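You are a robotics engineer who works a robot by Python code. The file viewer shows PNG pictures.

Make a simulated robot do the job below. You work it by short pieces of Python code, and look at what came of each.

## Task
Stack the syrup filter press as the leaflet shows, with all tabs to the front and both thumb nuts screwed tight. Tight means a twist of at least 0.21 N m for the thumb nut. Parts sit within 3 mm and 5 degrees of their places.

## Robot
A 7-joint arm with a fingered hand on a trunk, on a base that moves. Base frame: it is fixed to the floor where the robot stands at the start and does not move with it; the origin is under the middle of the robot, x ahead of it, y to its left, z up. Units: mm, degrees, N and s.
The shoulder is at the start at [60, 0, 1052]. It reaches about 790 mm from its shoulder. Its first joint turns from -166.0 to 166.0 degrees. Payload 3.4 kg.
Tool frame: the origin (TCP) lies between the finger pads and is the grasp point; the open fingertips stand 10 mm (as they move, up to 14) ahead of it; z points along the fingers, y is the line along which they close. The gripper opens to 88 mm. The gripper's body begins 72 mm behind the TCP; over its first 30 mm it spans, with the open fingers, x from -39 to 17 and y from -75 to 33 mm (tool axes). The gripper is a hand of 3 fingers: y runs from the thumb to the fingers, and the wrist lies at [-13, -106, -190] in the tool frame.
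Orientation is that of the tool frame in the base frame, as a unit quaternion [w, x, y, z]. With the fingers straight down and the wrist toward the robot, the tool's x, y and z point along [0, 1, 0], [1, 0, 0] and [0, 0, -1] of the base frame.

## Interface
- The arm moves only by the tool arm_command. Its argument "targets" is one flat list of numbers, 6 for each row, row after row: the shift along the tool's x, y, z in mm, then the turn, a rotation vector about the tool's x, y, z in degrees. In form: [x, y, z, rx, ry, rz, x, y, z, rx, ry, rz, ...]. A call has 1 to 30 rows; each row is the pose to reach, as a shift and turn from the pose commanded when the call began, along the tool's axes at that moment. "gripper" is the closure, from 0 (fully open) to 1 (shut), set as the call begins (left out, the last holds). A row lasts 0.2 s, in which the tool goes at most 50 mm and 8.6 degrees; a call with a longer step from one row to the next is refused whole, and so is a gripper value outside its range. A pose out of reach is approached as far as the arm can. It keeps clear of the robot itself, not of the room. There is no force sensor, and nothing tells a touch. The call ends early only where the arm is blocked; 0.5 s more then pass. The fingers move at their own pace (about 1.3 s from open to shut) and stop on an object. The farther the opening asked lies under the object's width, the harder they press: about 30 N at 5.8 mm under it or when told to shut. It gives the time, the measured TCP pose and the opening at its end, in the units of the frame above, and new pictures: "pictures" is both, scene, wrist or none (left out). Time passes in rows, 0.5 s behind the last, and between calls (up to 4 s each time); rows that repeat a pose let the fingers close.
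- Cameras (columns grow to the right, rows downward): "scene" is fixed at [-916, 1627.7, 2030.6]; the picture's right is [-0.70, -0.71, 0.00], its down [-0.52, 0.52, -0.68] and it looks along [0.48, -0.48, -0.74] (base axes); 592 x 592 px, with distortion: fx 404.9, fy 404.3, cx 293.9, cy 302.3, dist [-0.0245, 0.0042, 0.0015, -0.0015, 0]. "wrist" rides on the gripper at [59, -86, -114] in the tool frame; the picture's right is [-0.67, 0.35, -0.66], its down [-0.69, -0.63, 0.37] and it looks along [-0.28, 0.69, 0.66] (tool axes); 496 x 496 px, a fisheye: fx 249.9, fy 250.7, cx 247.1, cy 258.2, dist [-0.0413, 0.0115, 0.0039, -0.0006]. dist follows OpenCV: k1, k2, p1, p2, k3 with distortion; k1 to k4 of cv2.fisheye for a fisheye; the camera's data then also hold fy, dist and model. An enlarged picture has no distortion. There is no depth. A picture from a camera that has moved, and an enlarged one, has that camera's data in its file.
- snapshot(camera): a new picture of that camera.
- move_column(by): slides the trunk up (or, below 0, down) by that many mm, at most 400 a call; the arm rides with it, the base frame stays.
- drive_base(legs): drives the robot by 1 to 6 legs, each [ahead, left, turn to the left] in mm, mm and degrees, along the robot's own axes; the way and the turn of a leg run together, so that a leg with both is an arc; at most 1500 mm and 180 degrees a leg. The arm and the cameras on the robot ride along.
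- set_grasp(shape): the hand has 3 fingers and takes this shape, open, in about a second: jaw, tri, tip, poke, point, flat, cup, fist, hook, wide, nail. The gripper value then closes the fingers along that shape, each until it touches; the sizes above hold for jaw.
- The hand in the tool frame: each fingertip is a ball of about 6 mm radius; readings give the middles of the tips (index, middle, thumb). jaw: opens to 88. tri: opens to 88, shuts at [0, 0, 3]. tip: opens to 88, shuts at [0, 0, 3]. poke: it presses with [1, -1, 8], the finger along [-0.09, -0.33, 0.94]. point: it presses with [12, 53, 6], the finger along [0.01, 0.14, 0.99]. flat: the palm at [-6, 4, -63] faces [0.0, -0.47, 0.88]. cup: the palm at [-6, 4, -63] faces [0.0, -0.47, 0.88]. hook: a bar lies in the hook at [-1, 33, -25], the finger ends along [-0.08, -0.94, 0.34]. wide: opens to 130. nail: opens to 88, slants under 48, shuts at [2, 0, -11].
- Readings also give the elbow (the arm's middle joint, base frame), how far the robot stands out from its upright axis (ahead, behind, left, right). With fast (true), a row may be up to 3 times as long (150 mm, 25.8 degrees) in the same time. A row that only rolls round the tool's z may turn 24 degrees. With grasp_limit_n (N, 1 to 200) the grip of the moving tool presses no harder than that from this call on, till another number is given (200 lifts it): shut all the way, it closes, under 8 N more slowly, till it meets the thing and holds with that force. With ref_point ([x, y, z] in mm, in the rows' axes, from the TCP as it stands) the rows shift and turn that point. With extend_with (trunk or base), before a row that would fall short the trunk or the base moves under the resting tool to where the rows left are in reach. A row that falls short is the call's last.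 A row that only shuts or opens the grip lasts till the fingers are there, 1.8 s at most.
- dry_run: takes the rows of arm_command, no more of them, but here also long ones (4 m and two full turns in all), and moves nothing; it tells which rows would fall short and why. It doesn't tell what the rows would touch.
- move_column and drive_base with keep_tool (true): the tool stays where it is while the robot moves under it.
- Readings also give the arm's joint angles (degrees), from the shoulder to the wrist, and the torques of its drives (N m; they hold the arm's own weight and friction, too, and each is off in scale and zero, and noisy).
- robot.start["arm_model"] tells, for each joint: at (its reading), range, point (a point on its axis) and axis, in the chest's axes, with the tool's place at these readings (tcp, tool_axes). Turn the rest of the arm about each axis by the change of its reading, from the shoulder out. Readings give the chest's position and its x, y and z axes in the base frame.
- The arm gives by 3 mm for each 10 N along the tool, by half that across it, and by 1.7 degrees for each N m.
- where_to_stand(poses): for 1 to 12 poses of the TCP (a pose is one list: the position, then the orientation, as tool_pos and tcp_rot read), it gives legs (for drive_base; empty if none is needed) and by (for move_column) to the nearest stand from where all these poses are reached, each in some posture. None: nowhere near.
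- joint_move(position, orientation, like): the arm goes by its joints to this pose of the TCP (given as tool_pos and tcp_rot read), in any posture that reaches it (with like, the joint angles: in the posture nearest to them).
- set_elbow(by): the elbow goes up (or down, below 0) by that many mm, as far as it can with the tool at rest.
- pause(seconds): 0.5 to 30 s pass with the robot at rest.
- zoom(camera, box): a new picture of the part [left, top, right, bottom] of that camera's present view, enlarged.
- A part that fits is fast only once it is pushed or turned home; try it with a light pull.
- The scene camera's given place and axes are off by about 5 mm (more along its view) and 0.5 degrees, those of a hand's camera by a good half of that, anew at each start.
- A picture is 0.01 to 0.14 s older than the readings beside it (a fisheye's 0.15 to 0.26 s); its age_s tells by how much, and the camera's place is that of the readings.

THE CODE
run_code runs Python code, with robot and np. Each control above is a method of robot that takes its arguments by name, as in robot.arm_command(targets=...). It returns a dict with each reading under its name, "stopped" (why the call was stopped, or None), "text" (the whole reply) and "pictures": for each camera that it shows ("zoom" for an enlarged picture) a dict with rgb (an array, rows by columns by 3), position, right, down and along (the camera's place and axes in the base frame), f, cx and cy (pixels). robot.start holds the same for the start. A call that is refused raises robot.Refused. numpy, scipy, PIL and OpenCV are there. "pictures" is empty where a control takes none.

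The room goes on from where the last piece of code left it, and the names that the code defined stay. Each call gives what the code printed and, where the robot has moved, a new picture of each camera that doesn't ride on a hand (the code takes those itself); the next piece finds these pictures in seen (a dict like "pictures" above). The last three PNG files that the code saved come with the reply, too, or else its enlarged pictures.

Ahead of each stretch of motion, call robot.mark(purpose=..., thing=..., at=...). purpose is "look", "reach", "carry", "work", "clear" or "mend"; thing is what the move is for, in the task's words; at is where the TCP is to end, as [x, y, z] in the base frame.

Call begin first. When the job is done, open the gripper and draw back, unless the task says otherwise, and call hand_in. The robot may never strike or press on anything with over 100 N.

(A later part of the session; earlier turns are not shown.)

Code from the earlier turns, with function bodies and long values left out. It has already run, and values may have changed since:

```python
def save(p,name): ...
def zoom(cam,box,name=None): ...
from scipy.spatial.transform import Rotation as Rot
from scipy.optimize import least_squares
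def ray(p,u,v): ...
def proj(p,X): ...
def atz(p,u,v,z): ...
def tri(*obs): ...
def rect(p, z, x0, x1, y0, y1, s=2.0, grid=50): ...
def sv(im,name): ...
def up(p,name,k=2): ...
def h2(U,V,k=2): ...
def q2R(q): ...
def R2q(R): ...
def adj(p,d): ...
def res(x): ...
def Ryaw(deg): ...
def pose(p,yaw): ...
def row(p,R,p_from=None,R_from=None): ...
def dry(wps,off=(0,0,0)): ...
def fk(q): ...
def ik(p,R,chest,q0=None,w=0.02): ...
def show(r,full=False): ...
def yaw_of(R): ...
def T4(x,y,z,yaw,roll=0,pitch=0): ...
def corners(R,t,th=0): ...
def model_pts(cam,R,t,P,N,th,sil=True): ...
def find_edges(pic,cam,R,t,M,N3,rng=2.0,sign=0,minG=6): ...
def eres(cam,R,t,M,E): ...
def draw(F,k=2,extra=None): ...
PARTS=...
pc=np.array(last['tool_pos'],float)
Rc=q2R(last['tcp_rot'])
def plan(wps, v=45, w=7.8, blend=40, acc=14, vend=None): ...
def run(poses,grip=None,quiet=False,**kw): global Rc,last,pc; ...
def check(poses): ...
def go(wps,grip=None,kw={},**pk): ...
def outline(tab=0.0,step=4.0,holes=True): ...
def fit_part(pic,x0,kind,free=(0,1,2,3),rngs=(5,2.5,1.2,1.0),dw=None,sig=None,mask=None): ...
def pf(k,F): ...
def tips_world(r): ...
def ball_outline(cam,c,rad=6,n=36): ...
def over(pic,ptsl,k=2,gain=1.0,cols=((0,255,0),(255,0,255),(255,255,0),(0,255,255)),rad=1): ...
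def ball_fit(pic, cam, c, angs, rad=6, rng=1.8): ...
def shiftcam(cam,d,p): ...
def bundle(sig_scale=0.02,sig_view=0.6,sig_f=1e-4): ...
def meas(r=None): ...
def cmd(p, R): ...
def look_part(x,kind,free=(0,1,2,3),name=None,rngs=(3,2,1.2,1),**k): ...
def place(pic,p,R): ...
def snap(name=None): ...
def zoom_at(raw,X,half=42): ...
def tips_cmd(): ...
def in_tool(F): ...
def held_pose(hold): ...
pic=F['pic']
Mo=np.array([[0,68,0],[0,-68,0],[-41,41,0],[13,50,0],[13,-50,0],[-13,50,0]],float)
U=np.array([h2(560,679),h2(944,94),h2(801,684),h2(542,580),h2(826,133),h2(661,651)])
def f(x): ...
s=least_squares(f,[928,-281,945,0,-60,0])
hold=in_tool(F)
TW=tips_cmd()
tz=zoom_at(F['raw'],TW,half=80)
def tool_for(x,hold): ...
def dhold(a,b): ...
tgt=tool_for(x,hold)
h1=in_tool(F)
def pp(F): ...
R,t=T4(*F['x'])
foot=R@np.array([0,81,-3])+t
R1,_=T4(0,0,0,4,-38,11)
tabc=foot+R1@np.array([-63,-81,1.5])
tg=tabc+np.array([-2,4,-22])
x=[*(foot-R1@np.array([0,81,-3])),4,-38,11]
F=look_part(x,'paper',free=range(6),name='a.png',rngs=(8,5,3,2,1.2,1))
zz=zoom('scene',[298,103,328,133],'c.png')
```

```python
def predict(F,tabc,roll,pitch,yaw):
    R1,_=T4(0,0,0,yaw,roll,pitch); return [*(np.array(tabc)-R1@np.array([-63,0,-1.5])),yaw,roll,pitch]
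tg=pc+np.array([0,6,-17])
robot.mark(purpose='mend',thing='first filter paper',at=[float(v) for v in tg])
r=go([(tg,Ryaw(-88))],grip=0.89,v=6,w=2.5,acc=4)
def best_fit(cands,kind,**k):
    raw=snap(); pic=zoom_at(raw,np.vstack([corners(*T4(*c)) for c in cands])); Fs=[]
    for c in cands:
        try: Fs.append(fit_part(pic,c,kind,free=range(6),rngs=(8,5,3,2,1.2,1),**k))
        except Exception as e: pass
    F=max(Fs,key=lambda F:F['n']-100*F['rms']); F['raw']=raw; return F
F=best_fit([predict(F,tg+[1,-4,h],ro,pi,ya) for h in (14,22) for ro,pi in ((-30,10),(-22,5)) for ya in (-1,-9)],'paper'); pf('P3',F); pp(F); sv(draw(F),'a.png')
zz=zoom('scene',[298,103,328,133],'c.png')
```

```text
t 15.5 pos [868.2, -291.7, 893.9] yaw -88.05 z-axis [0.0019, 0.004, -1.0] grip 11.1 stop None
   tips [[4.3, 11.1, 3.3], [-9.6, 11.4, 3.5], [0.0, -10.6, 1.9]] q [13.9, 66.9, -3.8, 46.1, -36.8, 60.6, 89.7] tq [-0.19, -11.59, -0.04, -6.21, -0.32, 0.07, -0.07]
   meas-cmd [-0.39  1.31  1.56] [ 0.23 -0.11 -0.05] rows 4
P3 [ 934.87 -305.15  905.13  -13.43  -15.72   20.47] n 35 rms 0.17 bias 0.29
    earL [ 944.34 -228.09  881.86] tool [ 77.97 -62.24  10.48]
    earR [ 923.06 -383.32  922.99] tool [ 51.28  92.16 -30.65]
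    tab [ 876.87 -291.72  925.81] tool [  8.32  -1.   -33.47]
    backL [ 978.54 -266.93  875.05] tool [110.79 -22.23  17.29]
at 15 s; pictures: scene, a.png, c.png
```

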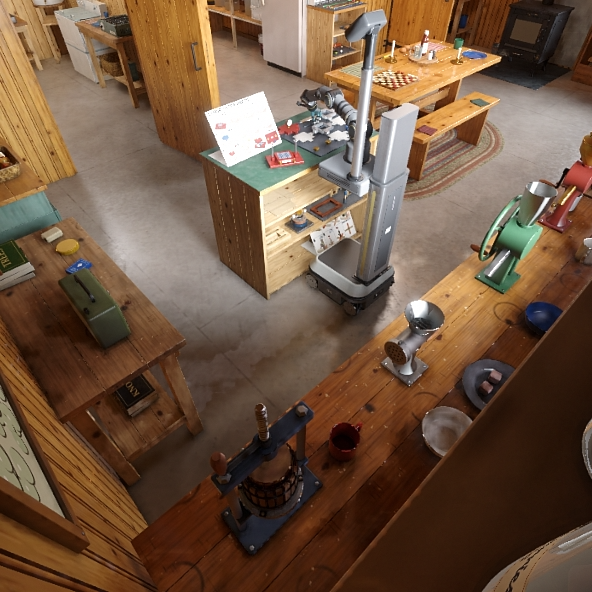

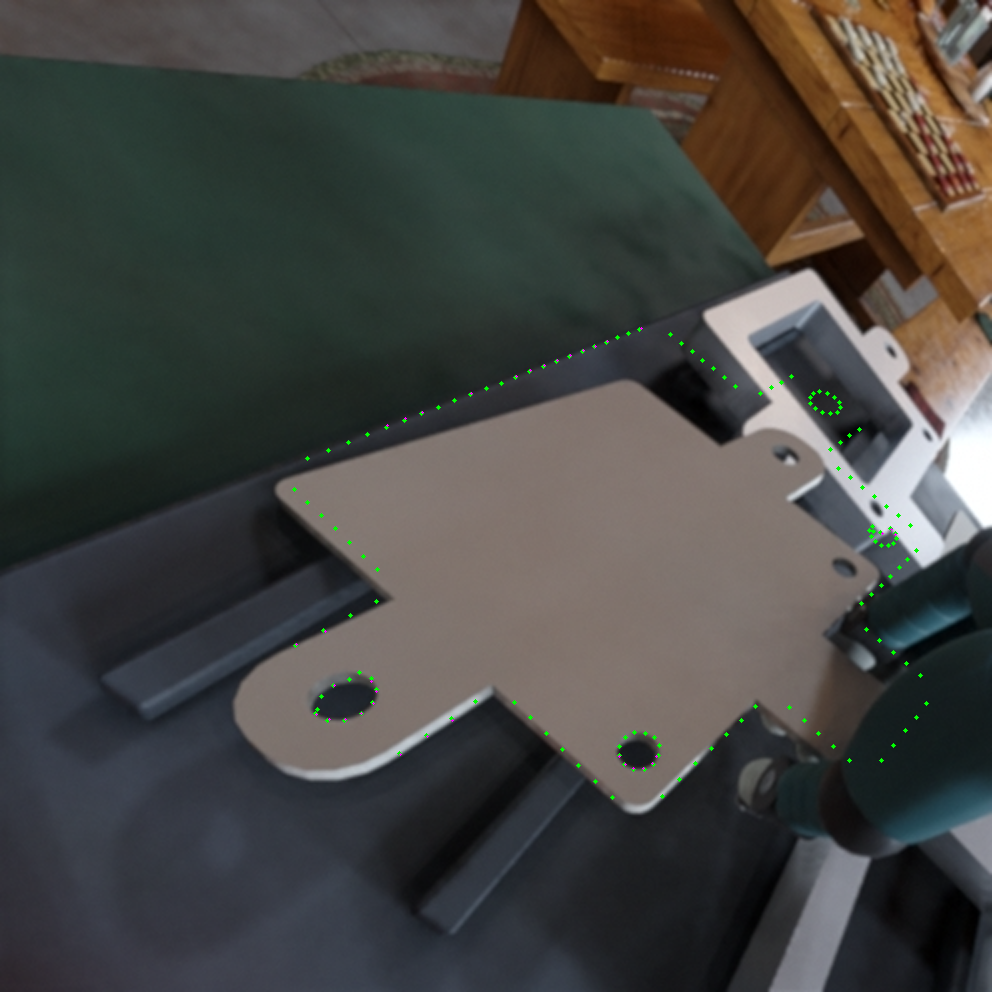

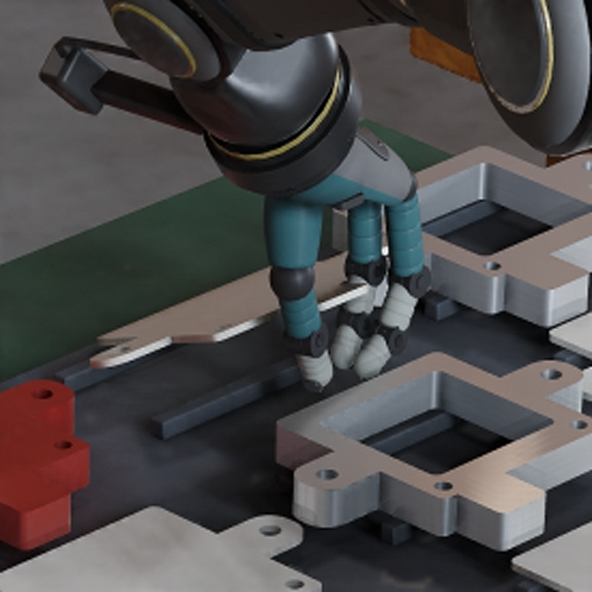

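```python
def manual(pic,pairs,x0,kind,name=None):
    Mo=np.array([p[0] for p in pairs],float); U=np.array([h2(*p[1]) for p in pairs])
    s=least_squares(lambda x:(proj(pic,(T4(*x)[0]@Mo.T).T+T4(*x)[1])-U).ravel(),x0)
    F=fit_part(pic,s.x,kind,free=range(6),rngs=(2,1.5,1.2,1))
    if name: sv(draw(F),name)
    return F
F=manual(F['pic'],[([0,68,0],(343,697)),([0,-68,0],(785,455)),([-41,41,0],(638,751)),([-41,-41,0],(845,567)),([13,50,0],(388,600)),([-13,50,0],(494,686)),([13,-50,0],(721,445))],[934,-305,900,-10,-8,20],'paper','a.png'); pf('P3',F); pp(F)
R,t=T4(*F['x'])
for m in ([50,50,-3],[50,-50,-3],[-76,14,-3],[-76,-14,-3],[-50,-14,-3],[13,-70,-3],[-13,-70,-3]): X=R@np.array(m)+t; print(m,X,Rc.T@(X-pc))
raw=snap(); F2f=fit_part(zoom_at(raw,corners(*T4(*PARTS['F2'][1]))),PARTS['F2'][1],'frame',rngs=(3,2,1.2,1)); pf('F2',F2f); sv(draw(F2f),'b.png')
```

```text
P3 [ 933.26 -306.99  893.05  -10.85   -5.14   20.68] n 83 rms 0.16 bias 0.07
    earL [ 944.84 -227.34  883.47] tool [ 78.49 -62.97   8.87]
    earR [ 919.5  -386.77  897.05] tool [47.61 95.48 -4.71]
    tab [ 874.83 -295.93  913.91] tool [  6.13   3.14 -21.57]
    backL [ 978.58 -265.25  871.23] tool [110.89 -23.91  21.1 ]
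[50, 50, -3] [ 985.93 -266.66  868.41] [118.19 -22.24  23.93]
[50, -50, -3] [ 970.29 -365.07  876.79] [99.12 75.56 15.55]
[-76, 14, -3] [ 864.53 -279.9   915.93] [ -3.6  -13.25 -23.59]
[-76, -14, -3] [ 860.15 -307.46  918.27] [ -8.94  14.14 -25.94]
[-50, -14, -3] [ 884.04 -312.03  909.09] [ 14.77  19.55 -16.76]
[13, -70, -3] [ 933.17 -378.24  891.53] [61.56 87.43  0.8 ]
[-13, -70, -3] [ 909.28 -373.66  900.72] [37.85 82.02 -8.38]
F2 [ 924.67 -450.68  891.38   -0.59    0.      0.  ] n 123 rms 0.17 bias 0.26
at 15 s; pictures: a.png, b.png
```

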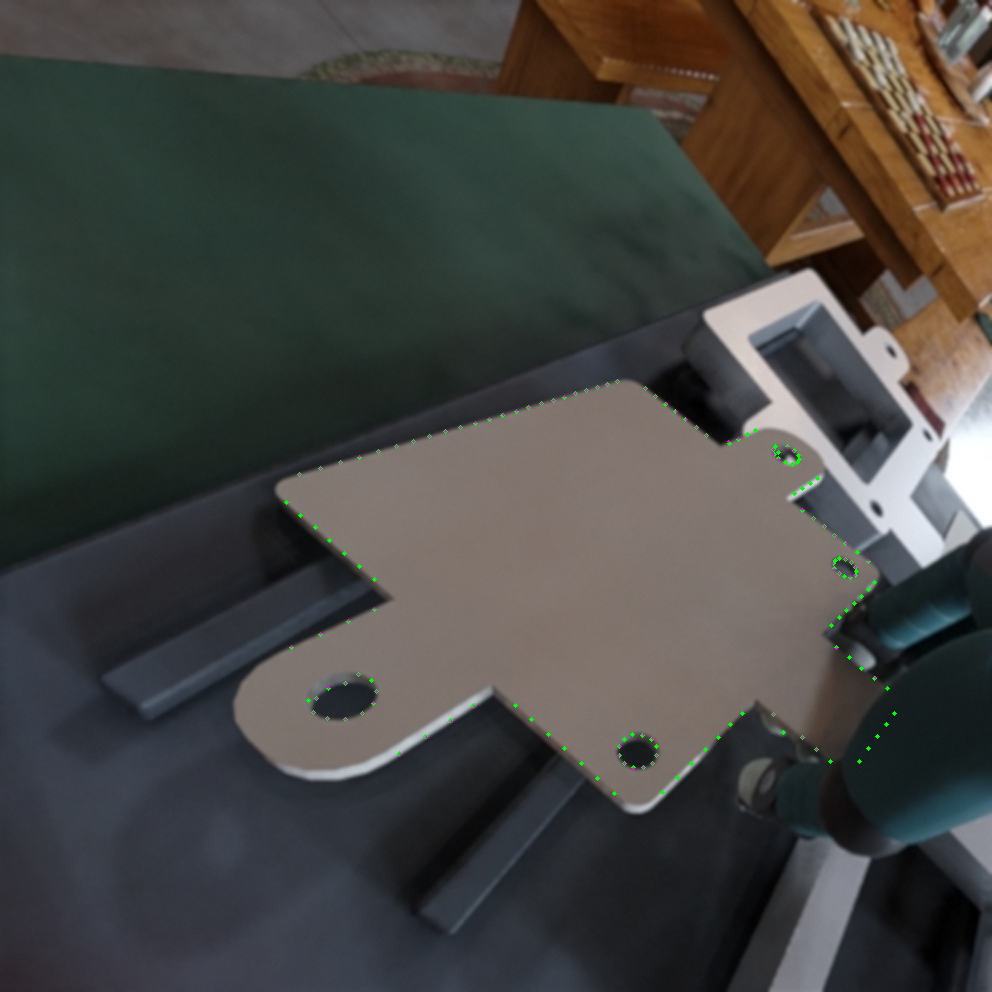

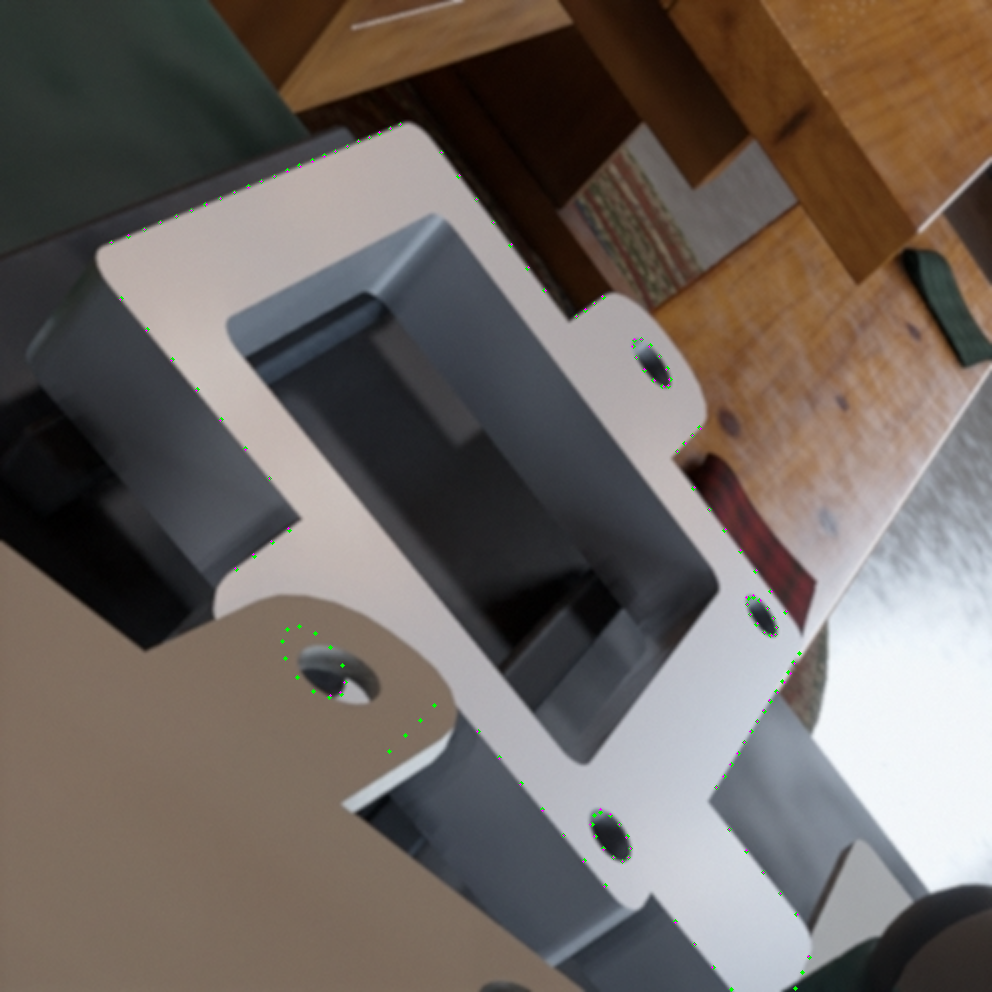

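```python
tg=np.array([865.5,-292,881.5])
robot.mark(purpose='mend',thing='first filter paper',at=[float(v) for v in tg])
r=go([(tg,Ryaw(-92))],grip=1-17/88,v=6,w=2.5,acc=4)
r=run([(pc,Rc)],grip=1-23/88)
r=run([(pc,Rc)],grip=1-34/88)
F=best_fit([[930,-305,885,ya,ro,pi] for ya in (-11,-5) for ro,pi in ((-7,0),(-7,4))]+[[930,-300,879.5,-11,0,0]],'paper'); pf('P3',F); pp(F); sv(draw(F),'a.png')
zz=zoom('scene',[298,103,328,133],'c.png')
```

```text
t 16.5 pos [864.6, -293.3, 881.4] yaw -91.83 z-axis [-0.0019, 0.004, -1.0] grip 18.4 stop None
   tips [[4.8, 14.2, 2.6], [-8.6, 13.4, 2.8], [0.2, -14.4, 1.8]] q [13.5, 69.7, -4.4, 43.2, -36.1, 63.0, 92.6] tq [-0.6, -11.9, -0.26, -5.4, -0.36, -0.07, 0.03]
   meas-cmd [-0.9 -1.3 -0.1] [0.23 0.11 0.17] rows 3
t 17.0 pos [864.5, -293.2, 881.3] yaw -91.83 z-axis [-0.0019, 0.004, -1.0] grip 23.6 stop None
   tips [[4.8, 17.7, 3.0], [-9.1, 16.3, 3.5], [0.1, -17.9, 1.7]] q [13.5, 69.7, -4.4, 43.3, -36.1, 62.9, 92.6] tq [-0.23, -12.04, -0.21, -5.83, -0.36, -0.02, -0.02]
   meas-cmd [-1.  -1.2 -0.2] [0.23 0.11 0.17] rows 1
t 17.7 pos [864.6, -293.2, 881.3] yaw -91.83 z-axis [-0.0019, 0.004, -1.0] grip 34.6 stop None
   tips [[4.8, 23.0, 2.7], [-9.5, 23.5, 3.8], [0.3, -23.2, 2.2]] q [13.5, 69.6, -4.4, 43.3, -36.1, 62.9, 92.6] tq [-0.35, -11.85, -0.16, -5.8, -0.34, -0.01, -0.02]
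   meas-cmd [-0.9 -1.2 -0.2] [0.23 0.11 0.17] rows 1
P3 [ 930.83 -306.72  885.93   -9.72   -8.12   -0.13] n 108 rms 0.16 bias 0.29
    earL [ 944.32 -228.11  871.52] tool [ 76.55 -66.6    9.98]
    earR [ 917.21 -386.17  894.41] tool [ 54.96  92.31 -12.91]
    tab [ 868.7 -296.3  884.3] tool [ 3.35  4.19 -2.8 ]
    backL [ 980.53 -265.44  876.  ] tool [114.03 -30.56   5.5 ]
at 18 s; pictures: scene, a.png, c.png
```

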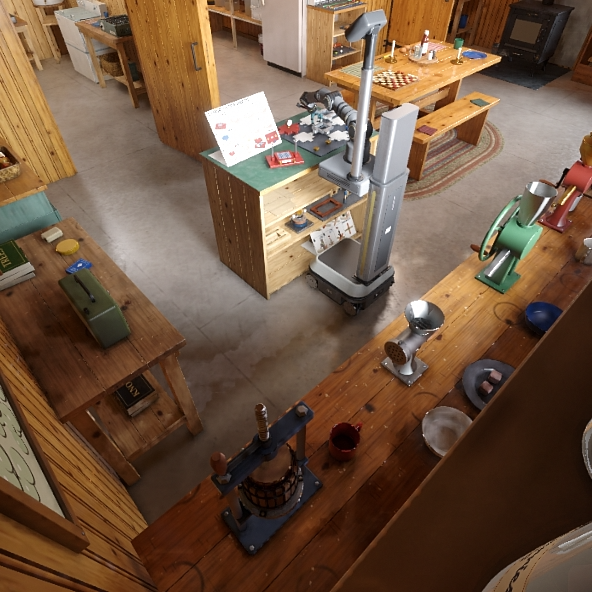

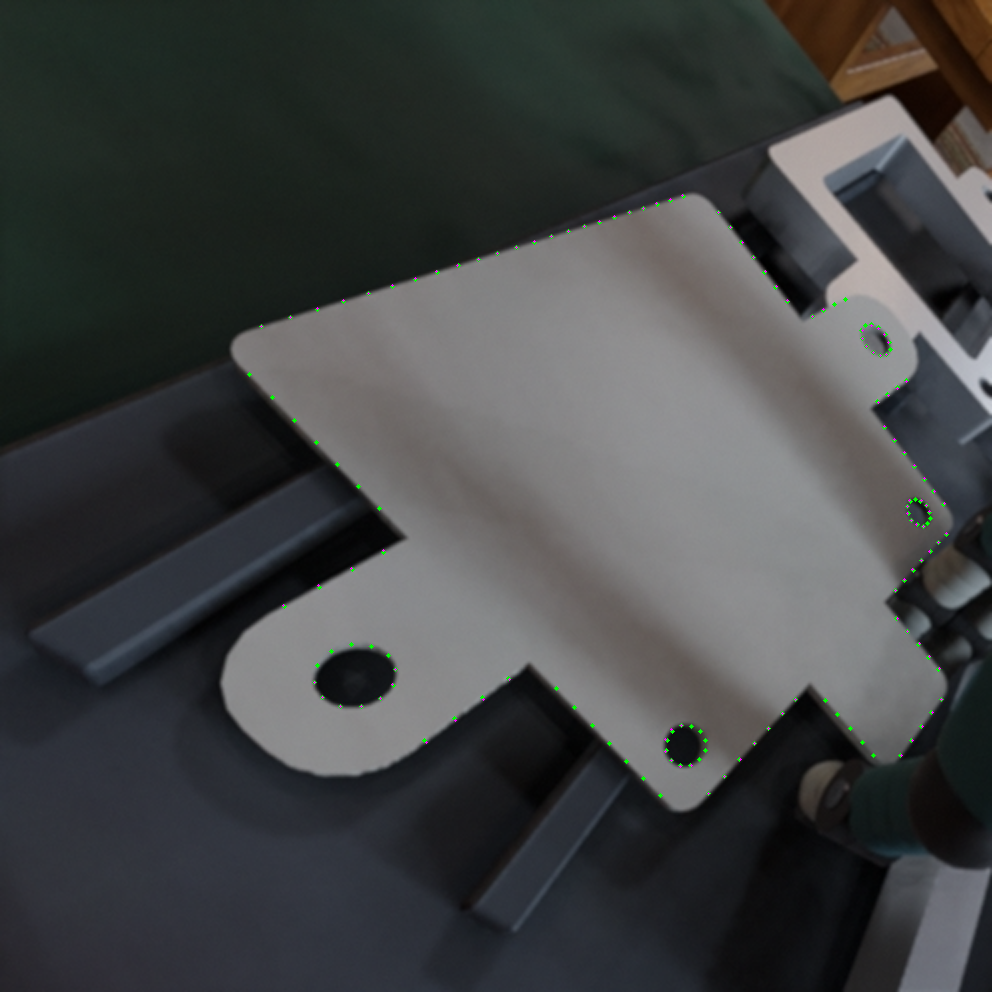

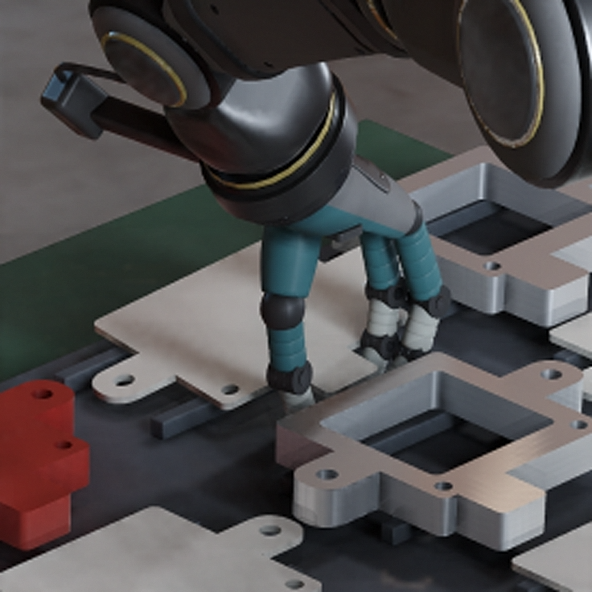

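```python
Rx=lambda d: Rot.from_euler('x',d,degrees=True).as_matrix()
Rz=lambda d: Rot.from_euler('z',d,degrees=True).as_matrix()
Ry=lambda d: Rot.from_euler('y',d,degrees=True).as_matrix()
HT=(np.array([62.5,-0.7,1.8]),Rx(1.7)@np.diag([1,-1,-1.]))
tg=tool_for(F['x'],HT); print(tg[0])
robot.mark(purpose='mend',thing='first filter paper',at=[float(v) for v in tg[0]])
r=go([tg],grip=1-38/88,v=6,w=3,acc=4)
def rep(F,H):
    h=in_tool(F); d=dhold(H,h); print('   in tool',h[0],'rot vs wanted (roll,pitch,yaw)',d[1])
F=look_part(F['x'],'paper',free=range(6),name='a.png'); pf('P3',F); rep(F,HT)
TW=tips_cmd(); tz=zoom_at(F['raw'],TW,half=50); sv(over(tz,[np.vstack([ball_outline(tz,c,5.75) for c in TW])],gain=1.6),'b.png')
zz=zoom('scene',[305,112,325,132],'c.png')
```

```text
[ 869.16 -296.55  887.68]
t 19.2 pos [866.9, -297.2, 888.6] yaw -99.79 z-axis [-0.0282, -0.1656, -0.9858] grip 38.2 stop None
   tips [[4.7, 25.3, 3.1], [-9.0, 25.4, 2.9], [-0.3, -24.7, 2.7]] q [10.2, 83.1, -9.2, 21.2, -38.5, 77.5, 97.7] tq [-0.06, -11.97, -0.47, -6.1, -0.46, 0.14, -0.03]
   meas-cmd [-2.26 -0.65  0.92] [ 0.17  0.08 -0.07] rows 5
P3 [ 930.6  -307.49  886.67   -9.55   -8.43   -0.19] n 113 rms 0.13 bias 0.25
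   in tool [62.4   0.21  1.21] rot vs wanted (roll,pitch,yaw) [-0.31 -0.08  0.16]
at 19 s; pictures: scene, a.png, b.png, c.png
```

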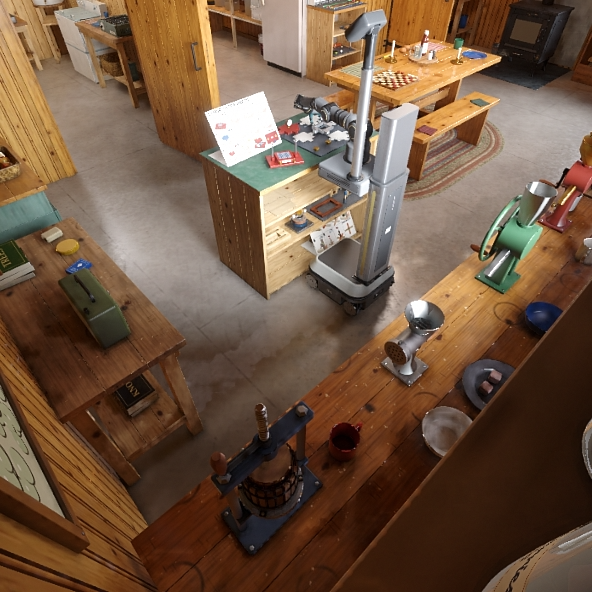

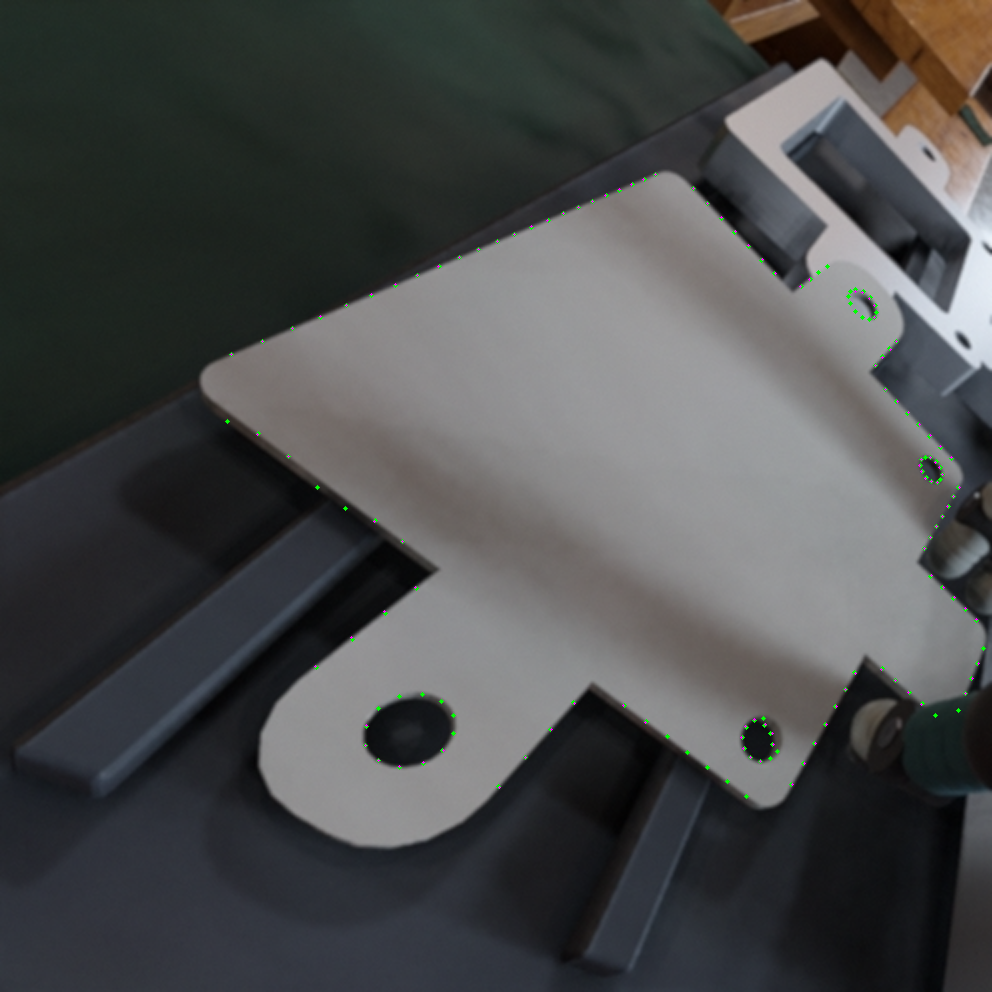

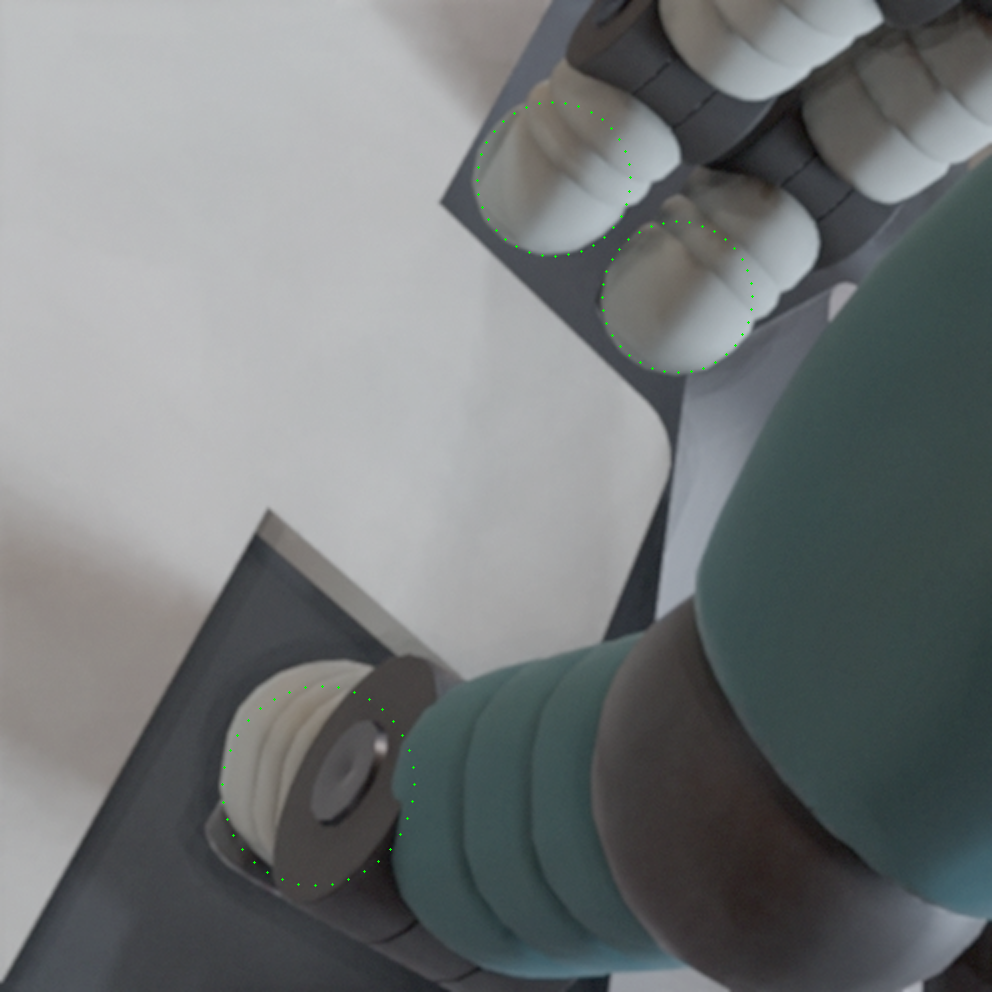

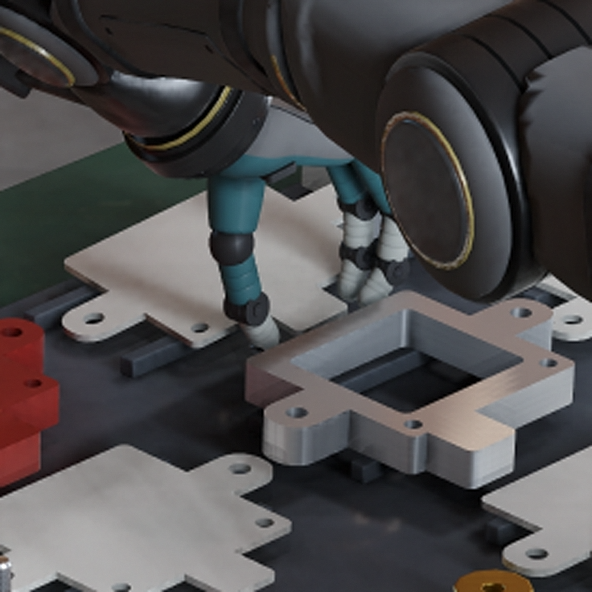

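```python
p=pc+Rc@np.array([0,0.7,-0.8])
r=run([(p,Rc)]*3,grip=1.0,grasp_limit_n=5)
F=look_part(F['x'],'paper',free=range(6)); pf('P3',F); rep(F,HT)
r=robot.pause(seconds=1.0); last=r; show(r)
F=look_part(F['x'],'paper',free=range(6),name='a.png'); pf('P3',F); rep(F,HT)
TW=tips_cmd(); tz=zoom_at(F['raw'],TW,half=50); sv(over(tz,[np.vstack([ball_outline(tz,c,5.75) for c in TW])],gain=1.6),'b.png')
zz=zoom('scene',[305,112,325,132],'c.png')
```

```text
t 20.3 pos [868.3, -298.5, 887.6] yaw -99.67 z-axis [-0.028, -0.1656, -0.9858] grip 24.2 stop None
   tips [[4.8, 18.0, 2.6], [-9.0, 18.9, 3.1], [-0.2, -19.9, 3.0]] q [10.6, 85.1, -9.1, 17.5, -38.3, 78.8, 96.5] tq [-0.39, -12.25, -0.34, -5.72, -0.48, 0.01, 0.0]
   meas-cmd [-0.76 -1.4  -0.99] [0.17 0.09 0.05] rows 3
P3 [ 930.17 -307.63  887.06   -8.65   -8.14   -0.74] n 112 rms 0.13 bias 0.23
   in tool [62.   -0.21  1.66] rot vs wanted (roll,pitch,yaw) [-0.01 -0.76  0.97]
t 21.3 pos [868.4, -298.6, 887.6] yaw -99.67 z-axis [-0.028, -0.1656, -0.9858] grip 24.2 stop None
   tips [[4.8, 18.0, 2.6], [-8.5, 17.6, 2.6], [0.1, -19.9, 1.8]] q [10.6, 85.1, -9.1, 17.5, -38.3, 78.8, 96.5] tq [-0.31, -12.42, -0.29, -5.84, -0.45, 0.07, -0.01]
P3 [ 930.29 -308.68  887.14   -9.12   -8.21   -0.15] n 111 rms 0.13 bias 0.26
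   in tool [62.3   0.8   1.75] rot vs wanted (roll,pitch,yaw) [-0.09 -0.1   0.59]
at 21 s; pictures: scene, a.png, b.png, c.png
```

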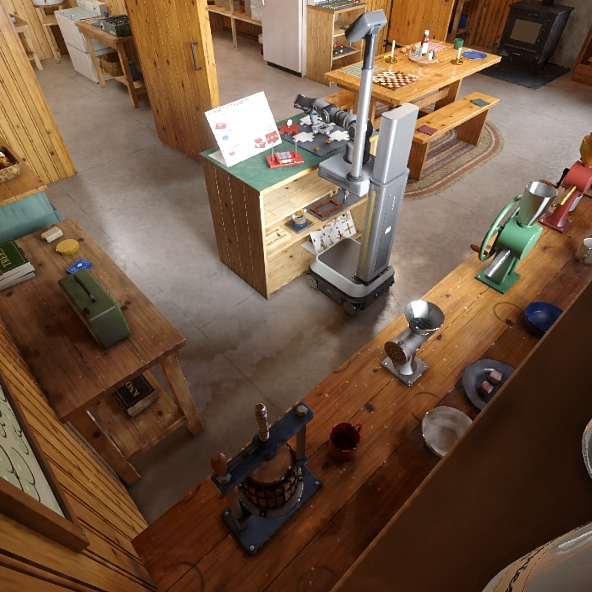

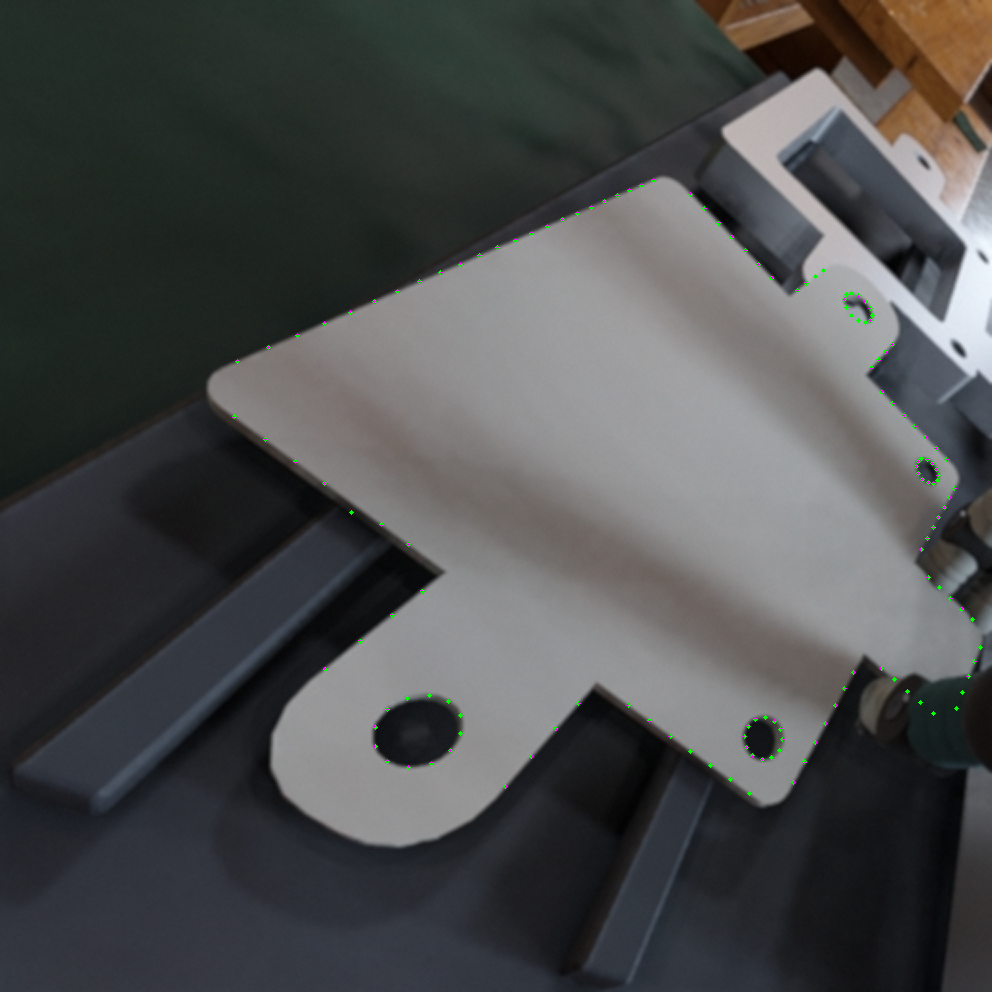

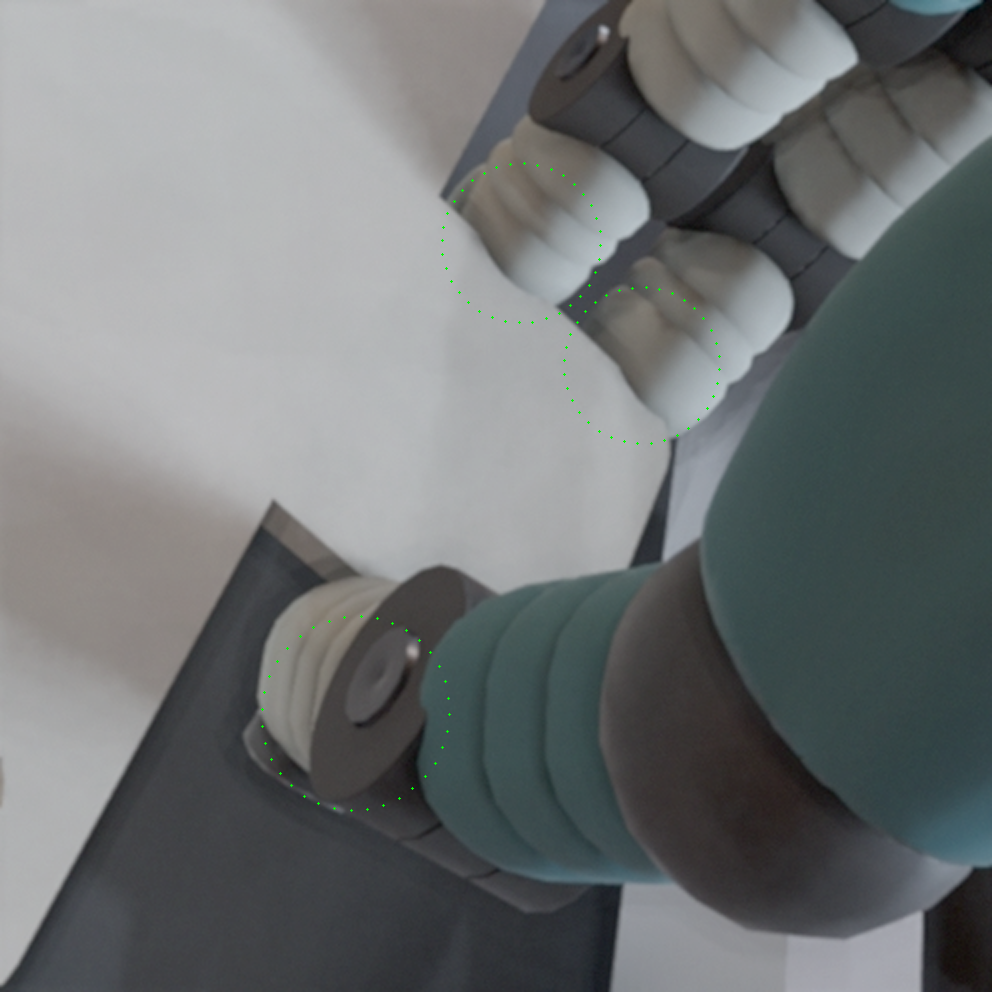

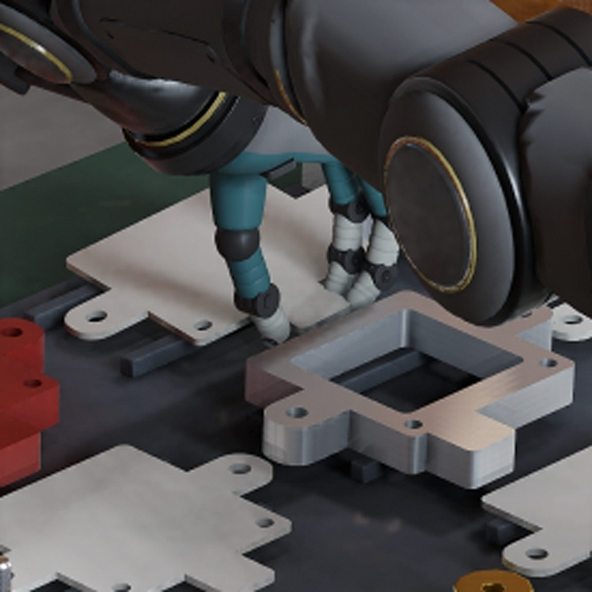

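```python
hold=in_tool(F)
r=go([(pc+np.array([0,0,5.]),Rc)],v=4,acc=3)
F=look_part(held_pose(hold),'paper',free=range(6),rngs=(5,3,2,1.2,1)); pf('P3',F); rep(F,HT); pp(F)
r=robot.pause(seconds=1.0); last=r; show(r)
F=look_part(F['x'],'paper',free=range(6),name='a.png',rngs=(5,3,2,1.2,1)); pf('P3',F); rep(F,HT); pp(F)
TW=tips_cmd(); tz=zoom_at(F['raw'],TW,half=50); sv(over(tz,[np.vstack([ball_outline(tz,c,5.75) for c in TW])],gain=1.6),'b.png')
zz=zoom('scene',[305,112,325,132],'c.png')
```

```text
t 22.0 pos [869.3, -296.7, 894.5] yaw -99.67 z-axis [-0.028, -0.1656, -0.9858] grip 24.2 stop None
   tips [[4.8, 18.0, 2.6], [-8.5, 17.6, 2.6], [0.1, -19.9, 1.8]] q [10.5, 83.7, -9.2, 18.9, -38.3, 78.8, 96.4] tq [-0.04, -12.71, -0.33, -5.54, -0.44, 0.12, -0.05]
   meas-cmd [0.24 0.4  0.91] [0.17 0.09 0.05] rows 2
P3 [ 930.18 -309.65  888.62   -9.97   -7.73    3.03] n 112 rms 0.11 bias 0.23
   in tool [62.35  1.16  5.39] rot vs wanted (roll,pitch,yaw) [0.4  3.16 0.19]
    earL [ 943.28 -230.87  874.78] tool [ 61.93 -79.89   5.41]
    earR [ 916.63 -389.18  896.52] tool [62.43 82.   11.36]
    tab [ 868.1  -298.95  890.46] tool [-0.64  1.43  3.42]
    backL [ 979.49 -268.42  876.72] tool [103.96 -49.13   8.86]
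t 23.0 pos [869.1, -296.7, 894.4] yaw -99.66 z-axis [-0.0298, -0.1635, -0.9861] grip 24.2 stop None
   tips [[4.8, 18.0, 2.6], [-8.5, 17.6, 2.6], [0.1, -19.9, 1.8]] q [10.5, 83.7, -9.2, 18.9, -38.3, 78.8, 96.4] tq [-0.26, -12.37, -0.3, -5.97, -0.46, 0.03, 0.0]
P3 [ 930.13 -309.81  887.67  -10.14   -7.59    3.88] n 116 rms 0.11 bias 0.21
   in tool [62.32  1.16  6.35] rot vs wanted (roll,pitch,yaw) [0.55 4.04 0.13]
    earL [ 943.28 -231.    874.03] tool [ 61.96 -79.89   6.17]
    earR [ 916.43 -389.33  895.38] tool [62.26 81.98 12.52]
    tab [ 868.12 -298.92  890.45] tool [-0.63  1.39  3.42]
    backL [ 979.39 -268.68  875.27] tool [103.91 -49.11  10.33]
at 23 s; pictures: scene, a.png, b.png, c.png
```

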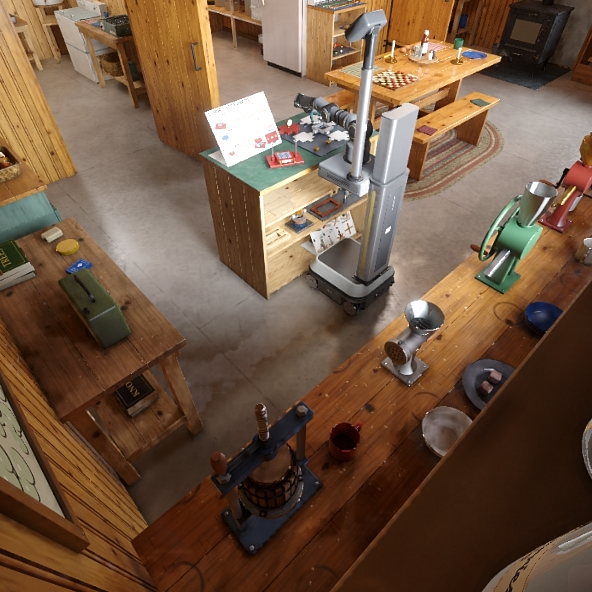

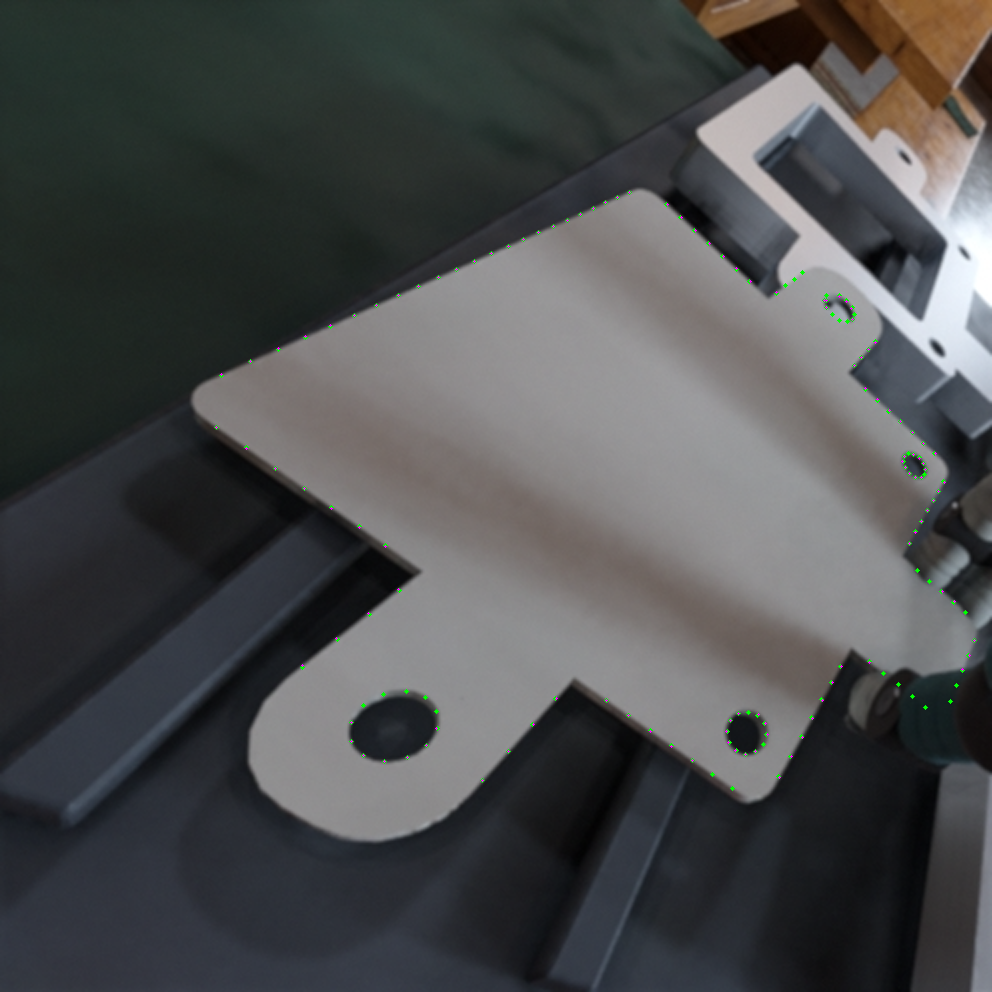

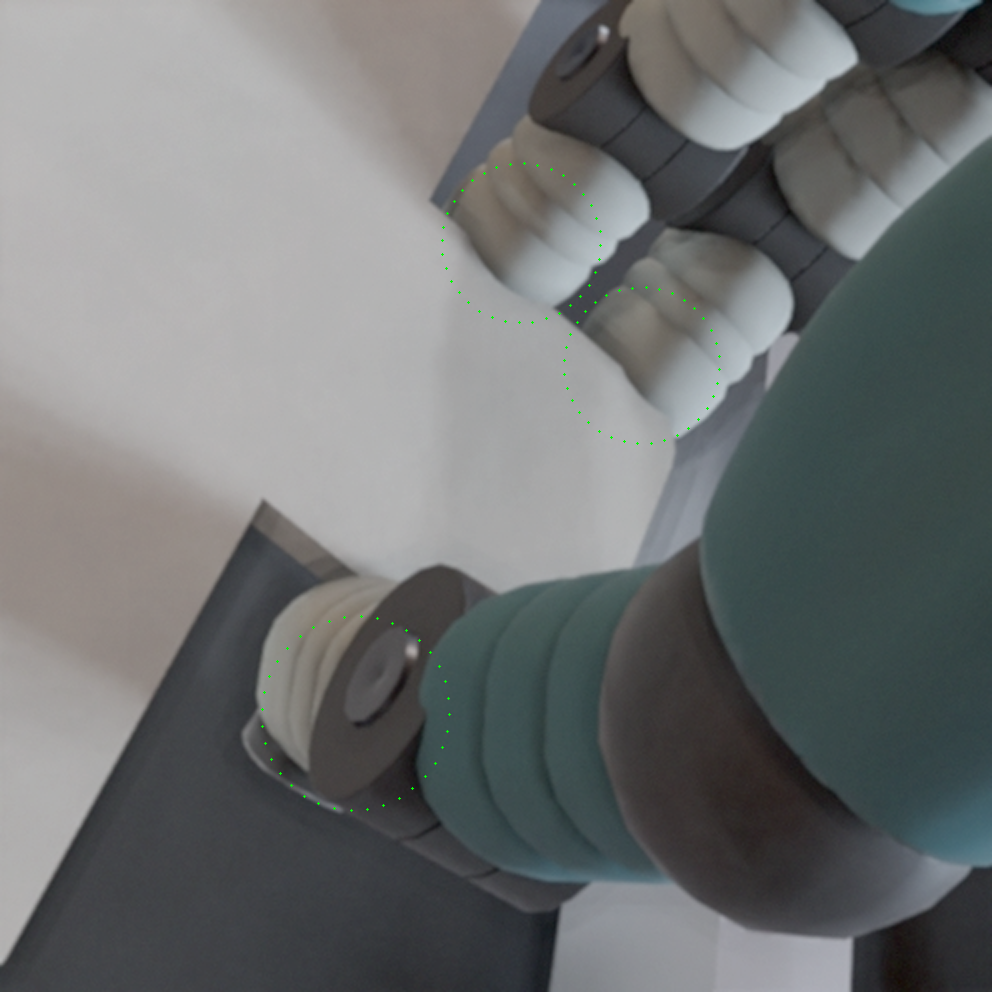

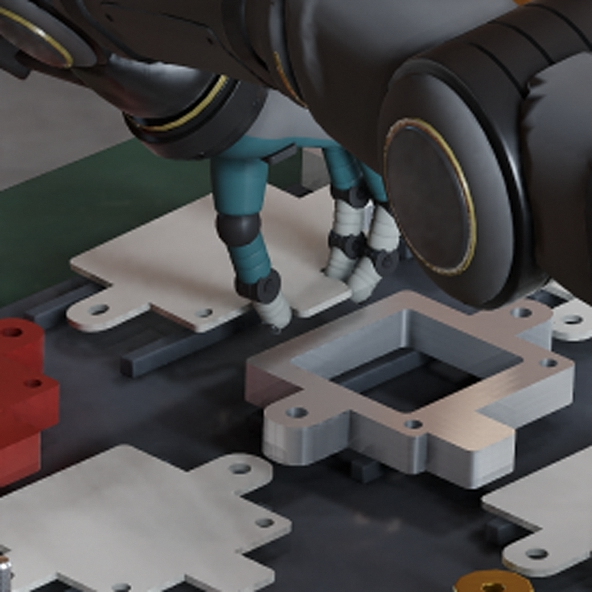

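```python
H0=(np.array([62.3,1.1,1.9]),HT[1])
w1_=tool_for([930,-285,888,-0.6,-8.0,0],H0); w2_=tool_for([930,-283,879.6,-0.6,0,0],H0)
robot.mark(purpose='mend',thing='first filter paper',at=[float(v) for v in w2_[0]])
ps=plan([w1_,w2_],v=6,w=2.2,acc=3,blend=4); ps+=[ps[-1]]
if check(ps): r=run(ps)
F=best_fit([[930,-283,879.6,-0.6,0,0],[930,-290,884,-5,-5,0]],'paper'); pf('P3',F); rep(F,HT); pp(F); sv(draw(F),'a.png')
```

```text
t 25.4 pos [866.6, -281.6, 880.6] yaw -90.46 z-axis [-0.0041, -0.026, -0.9997] grip 23.8 stop None
   tips [[4.8, 18.0, 2.6], [-8.5, 17.6, 2.6], [-0.2, -19.5, 3.7]] q [12.5, 68.6, -3.0, 45.9, -39.9, 62.4, 95.1] tq [-0.66, -12.2, -0.2, -5.36, -0.36, -0.08, 0.02]
   meas-cmd [-1.12 -0.41 -0.87] [0.21 0.22 0.14] rows 10
P3 [ 929.8  -281.98  879.56    0.41    0.02    0.14] n 112 rms 0.10 bias 0.21
   in tool [62.09  0.08  1.91] rot vs wanted (roll,pitch,yaw) [0.02 0.14 1.01]
    earL [ 929.22 -200.98  876.58] tool [ 60.66 -80.96   2.48]
    earR [ 930.37 -362.98  876.53] tool [63.51 80.94  7.34]
    tab [ 866.8  -282.43  878.21] tool [-0.9   1.15  3.29]
    backL [ 971.44 -231.68  876.47] tool [103.2  -50.72   3.49]
at 25 s; pictures: scene, a.png
```

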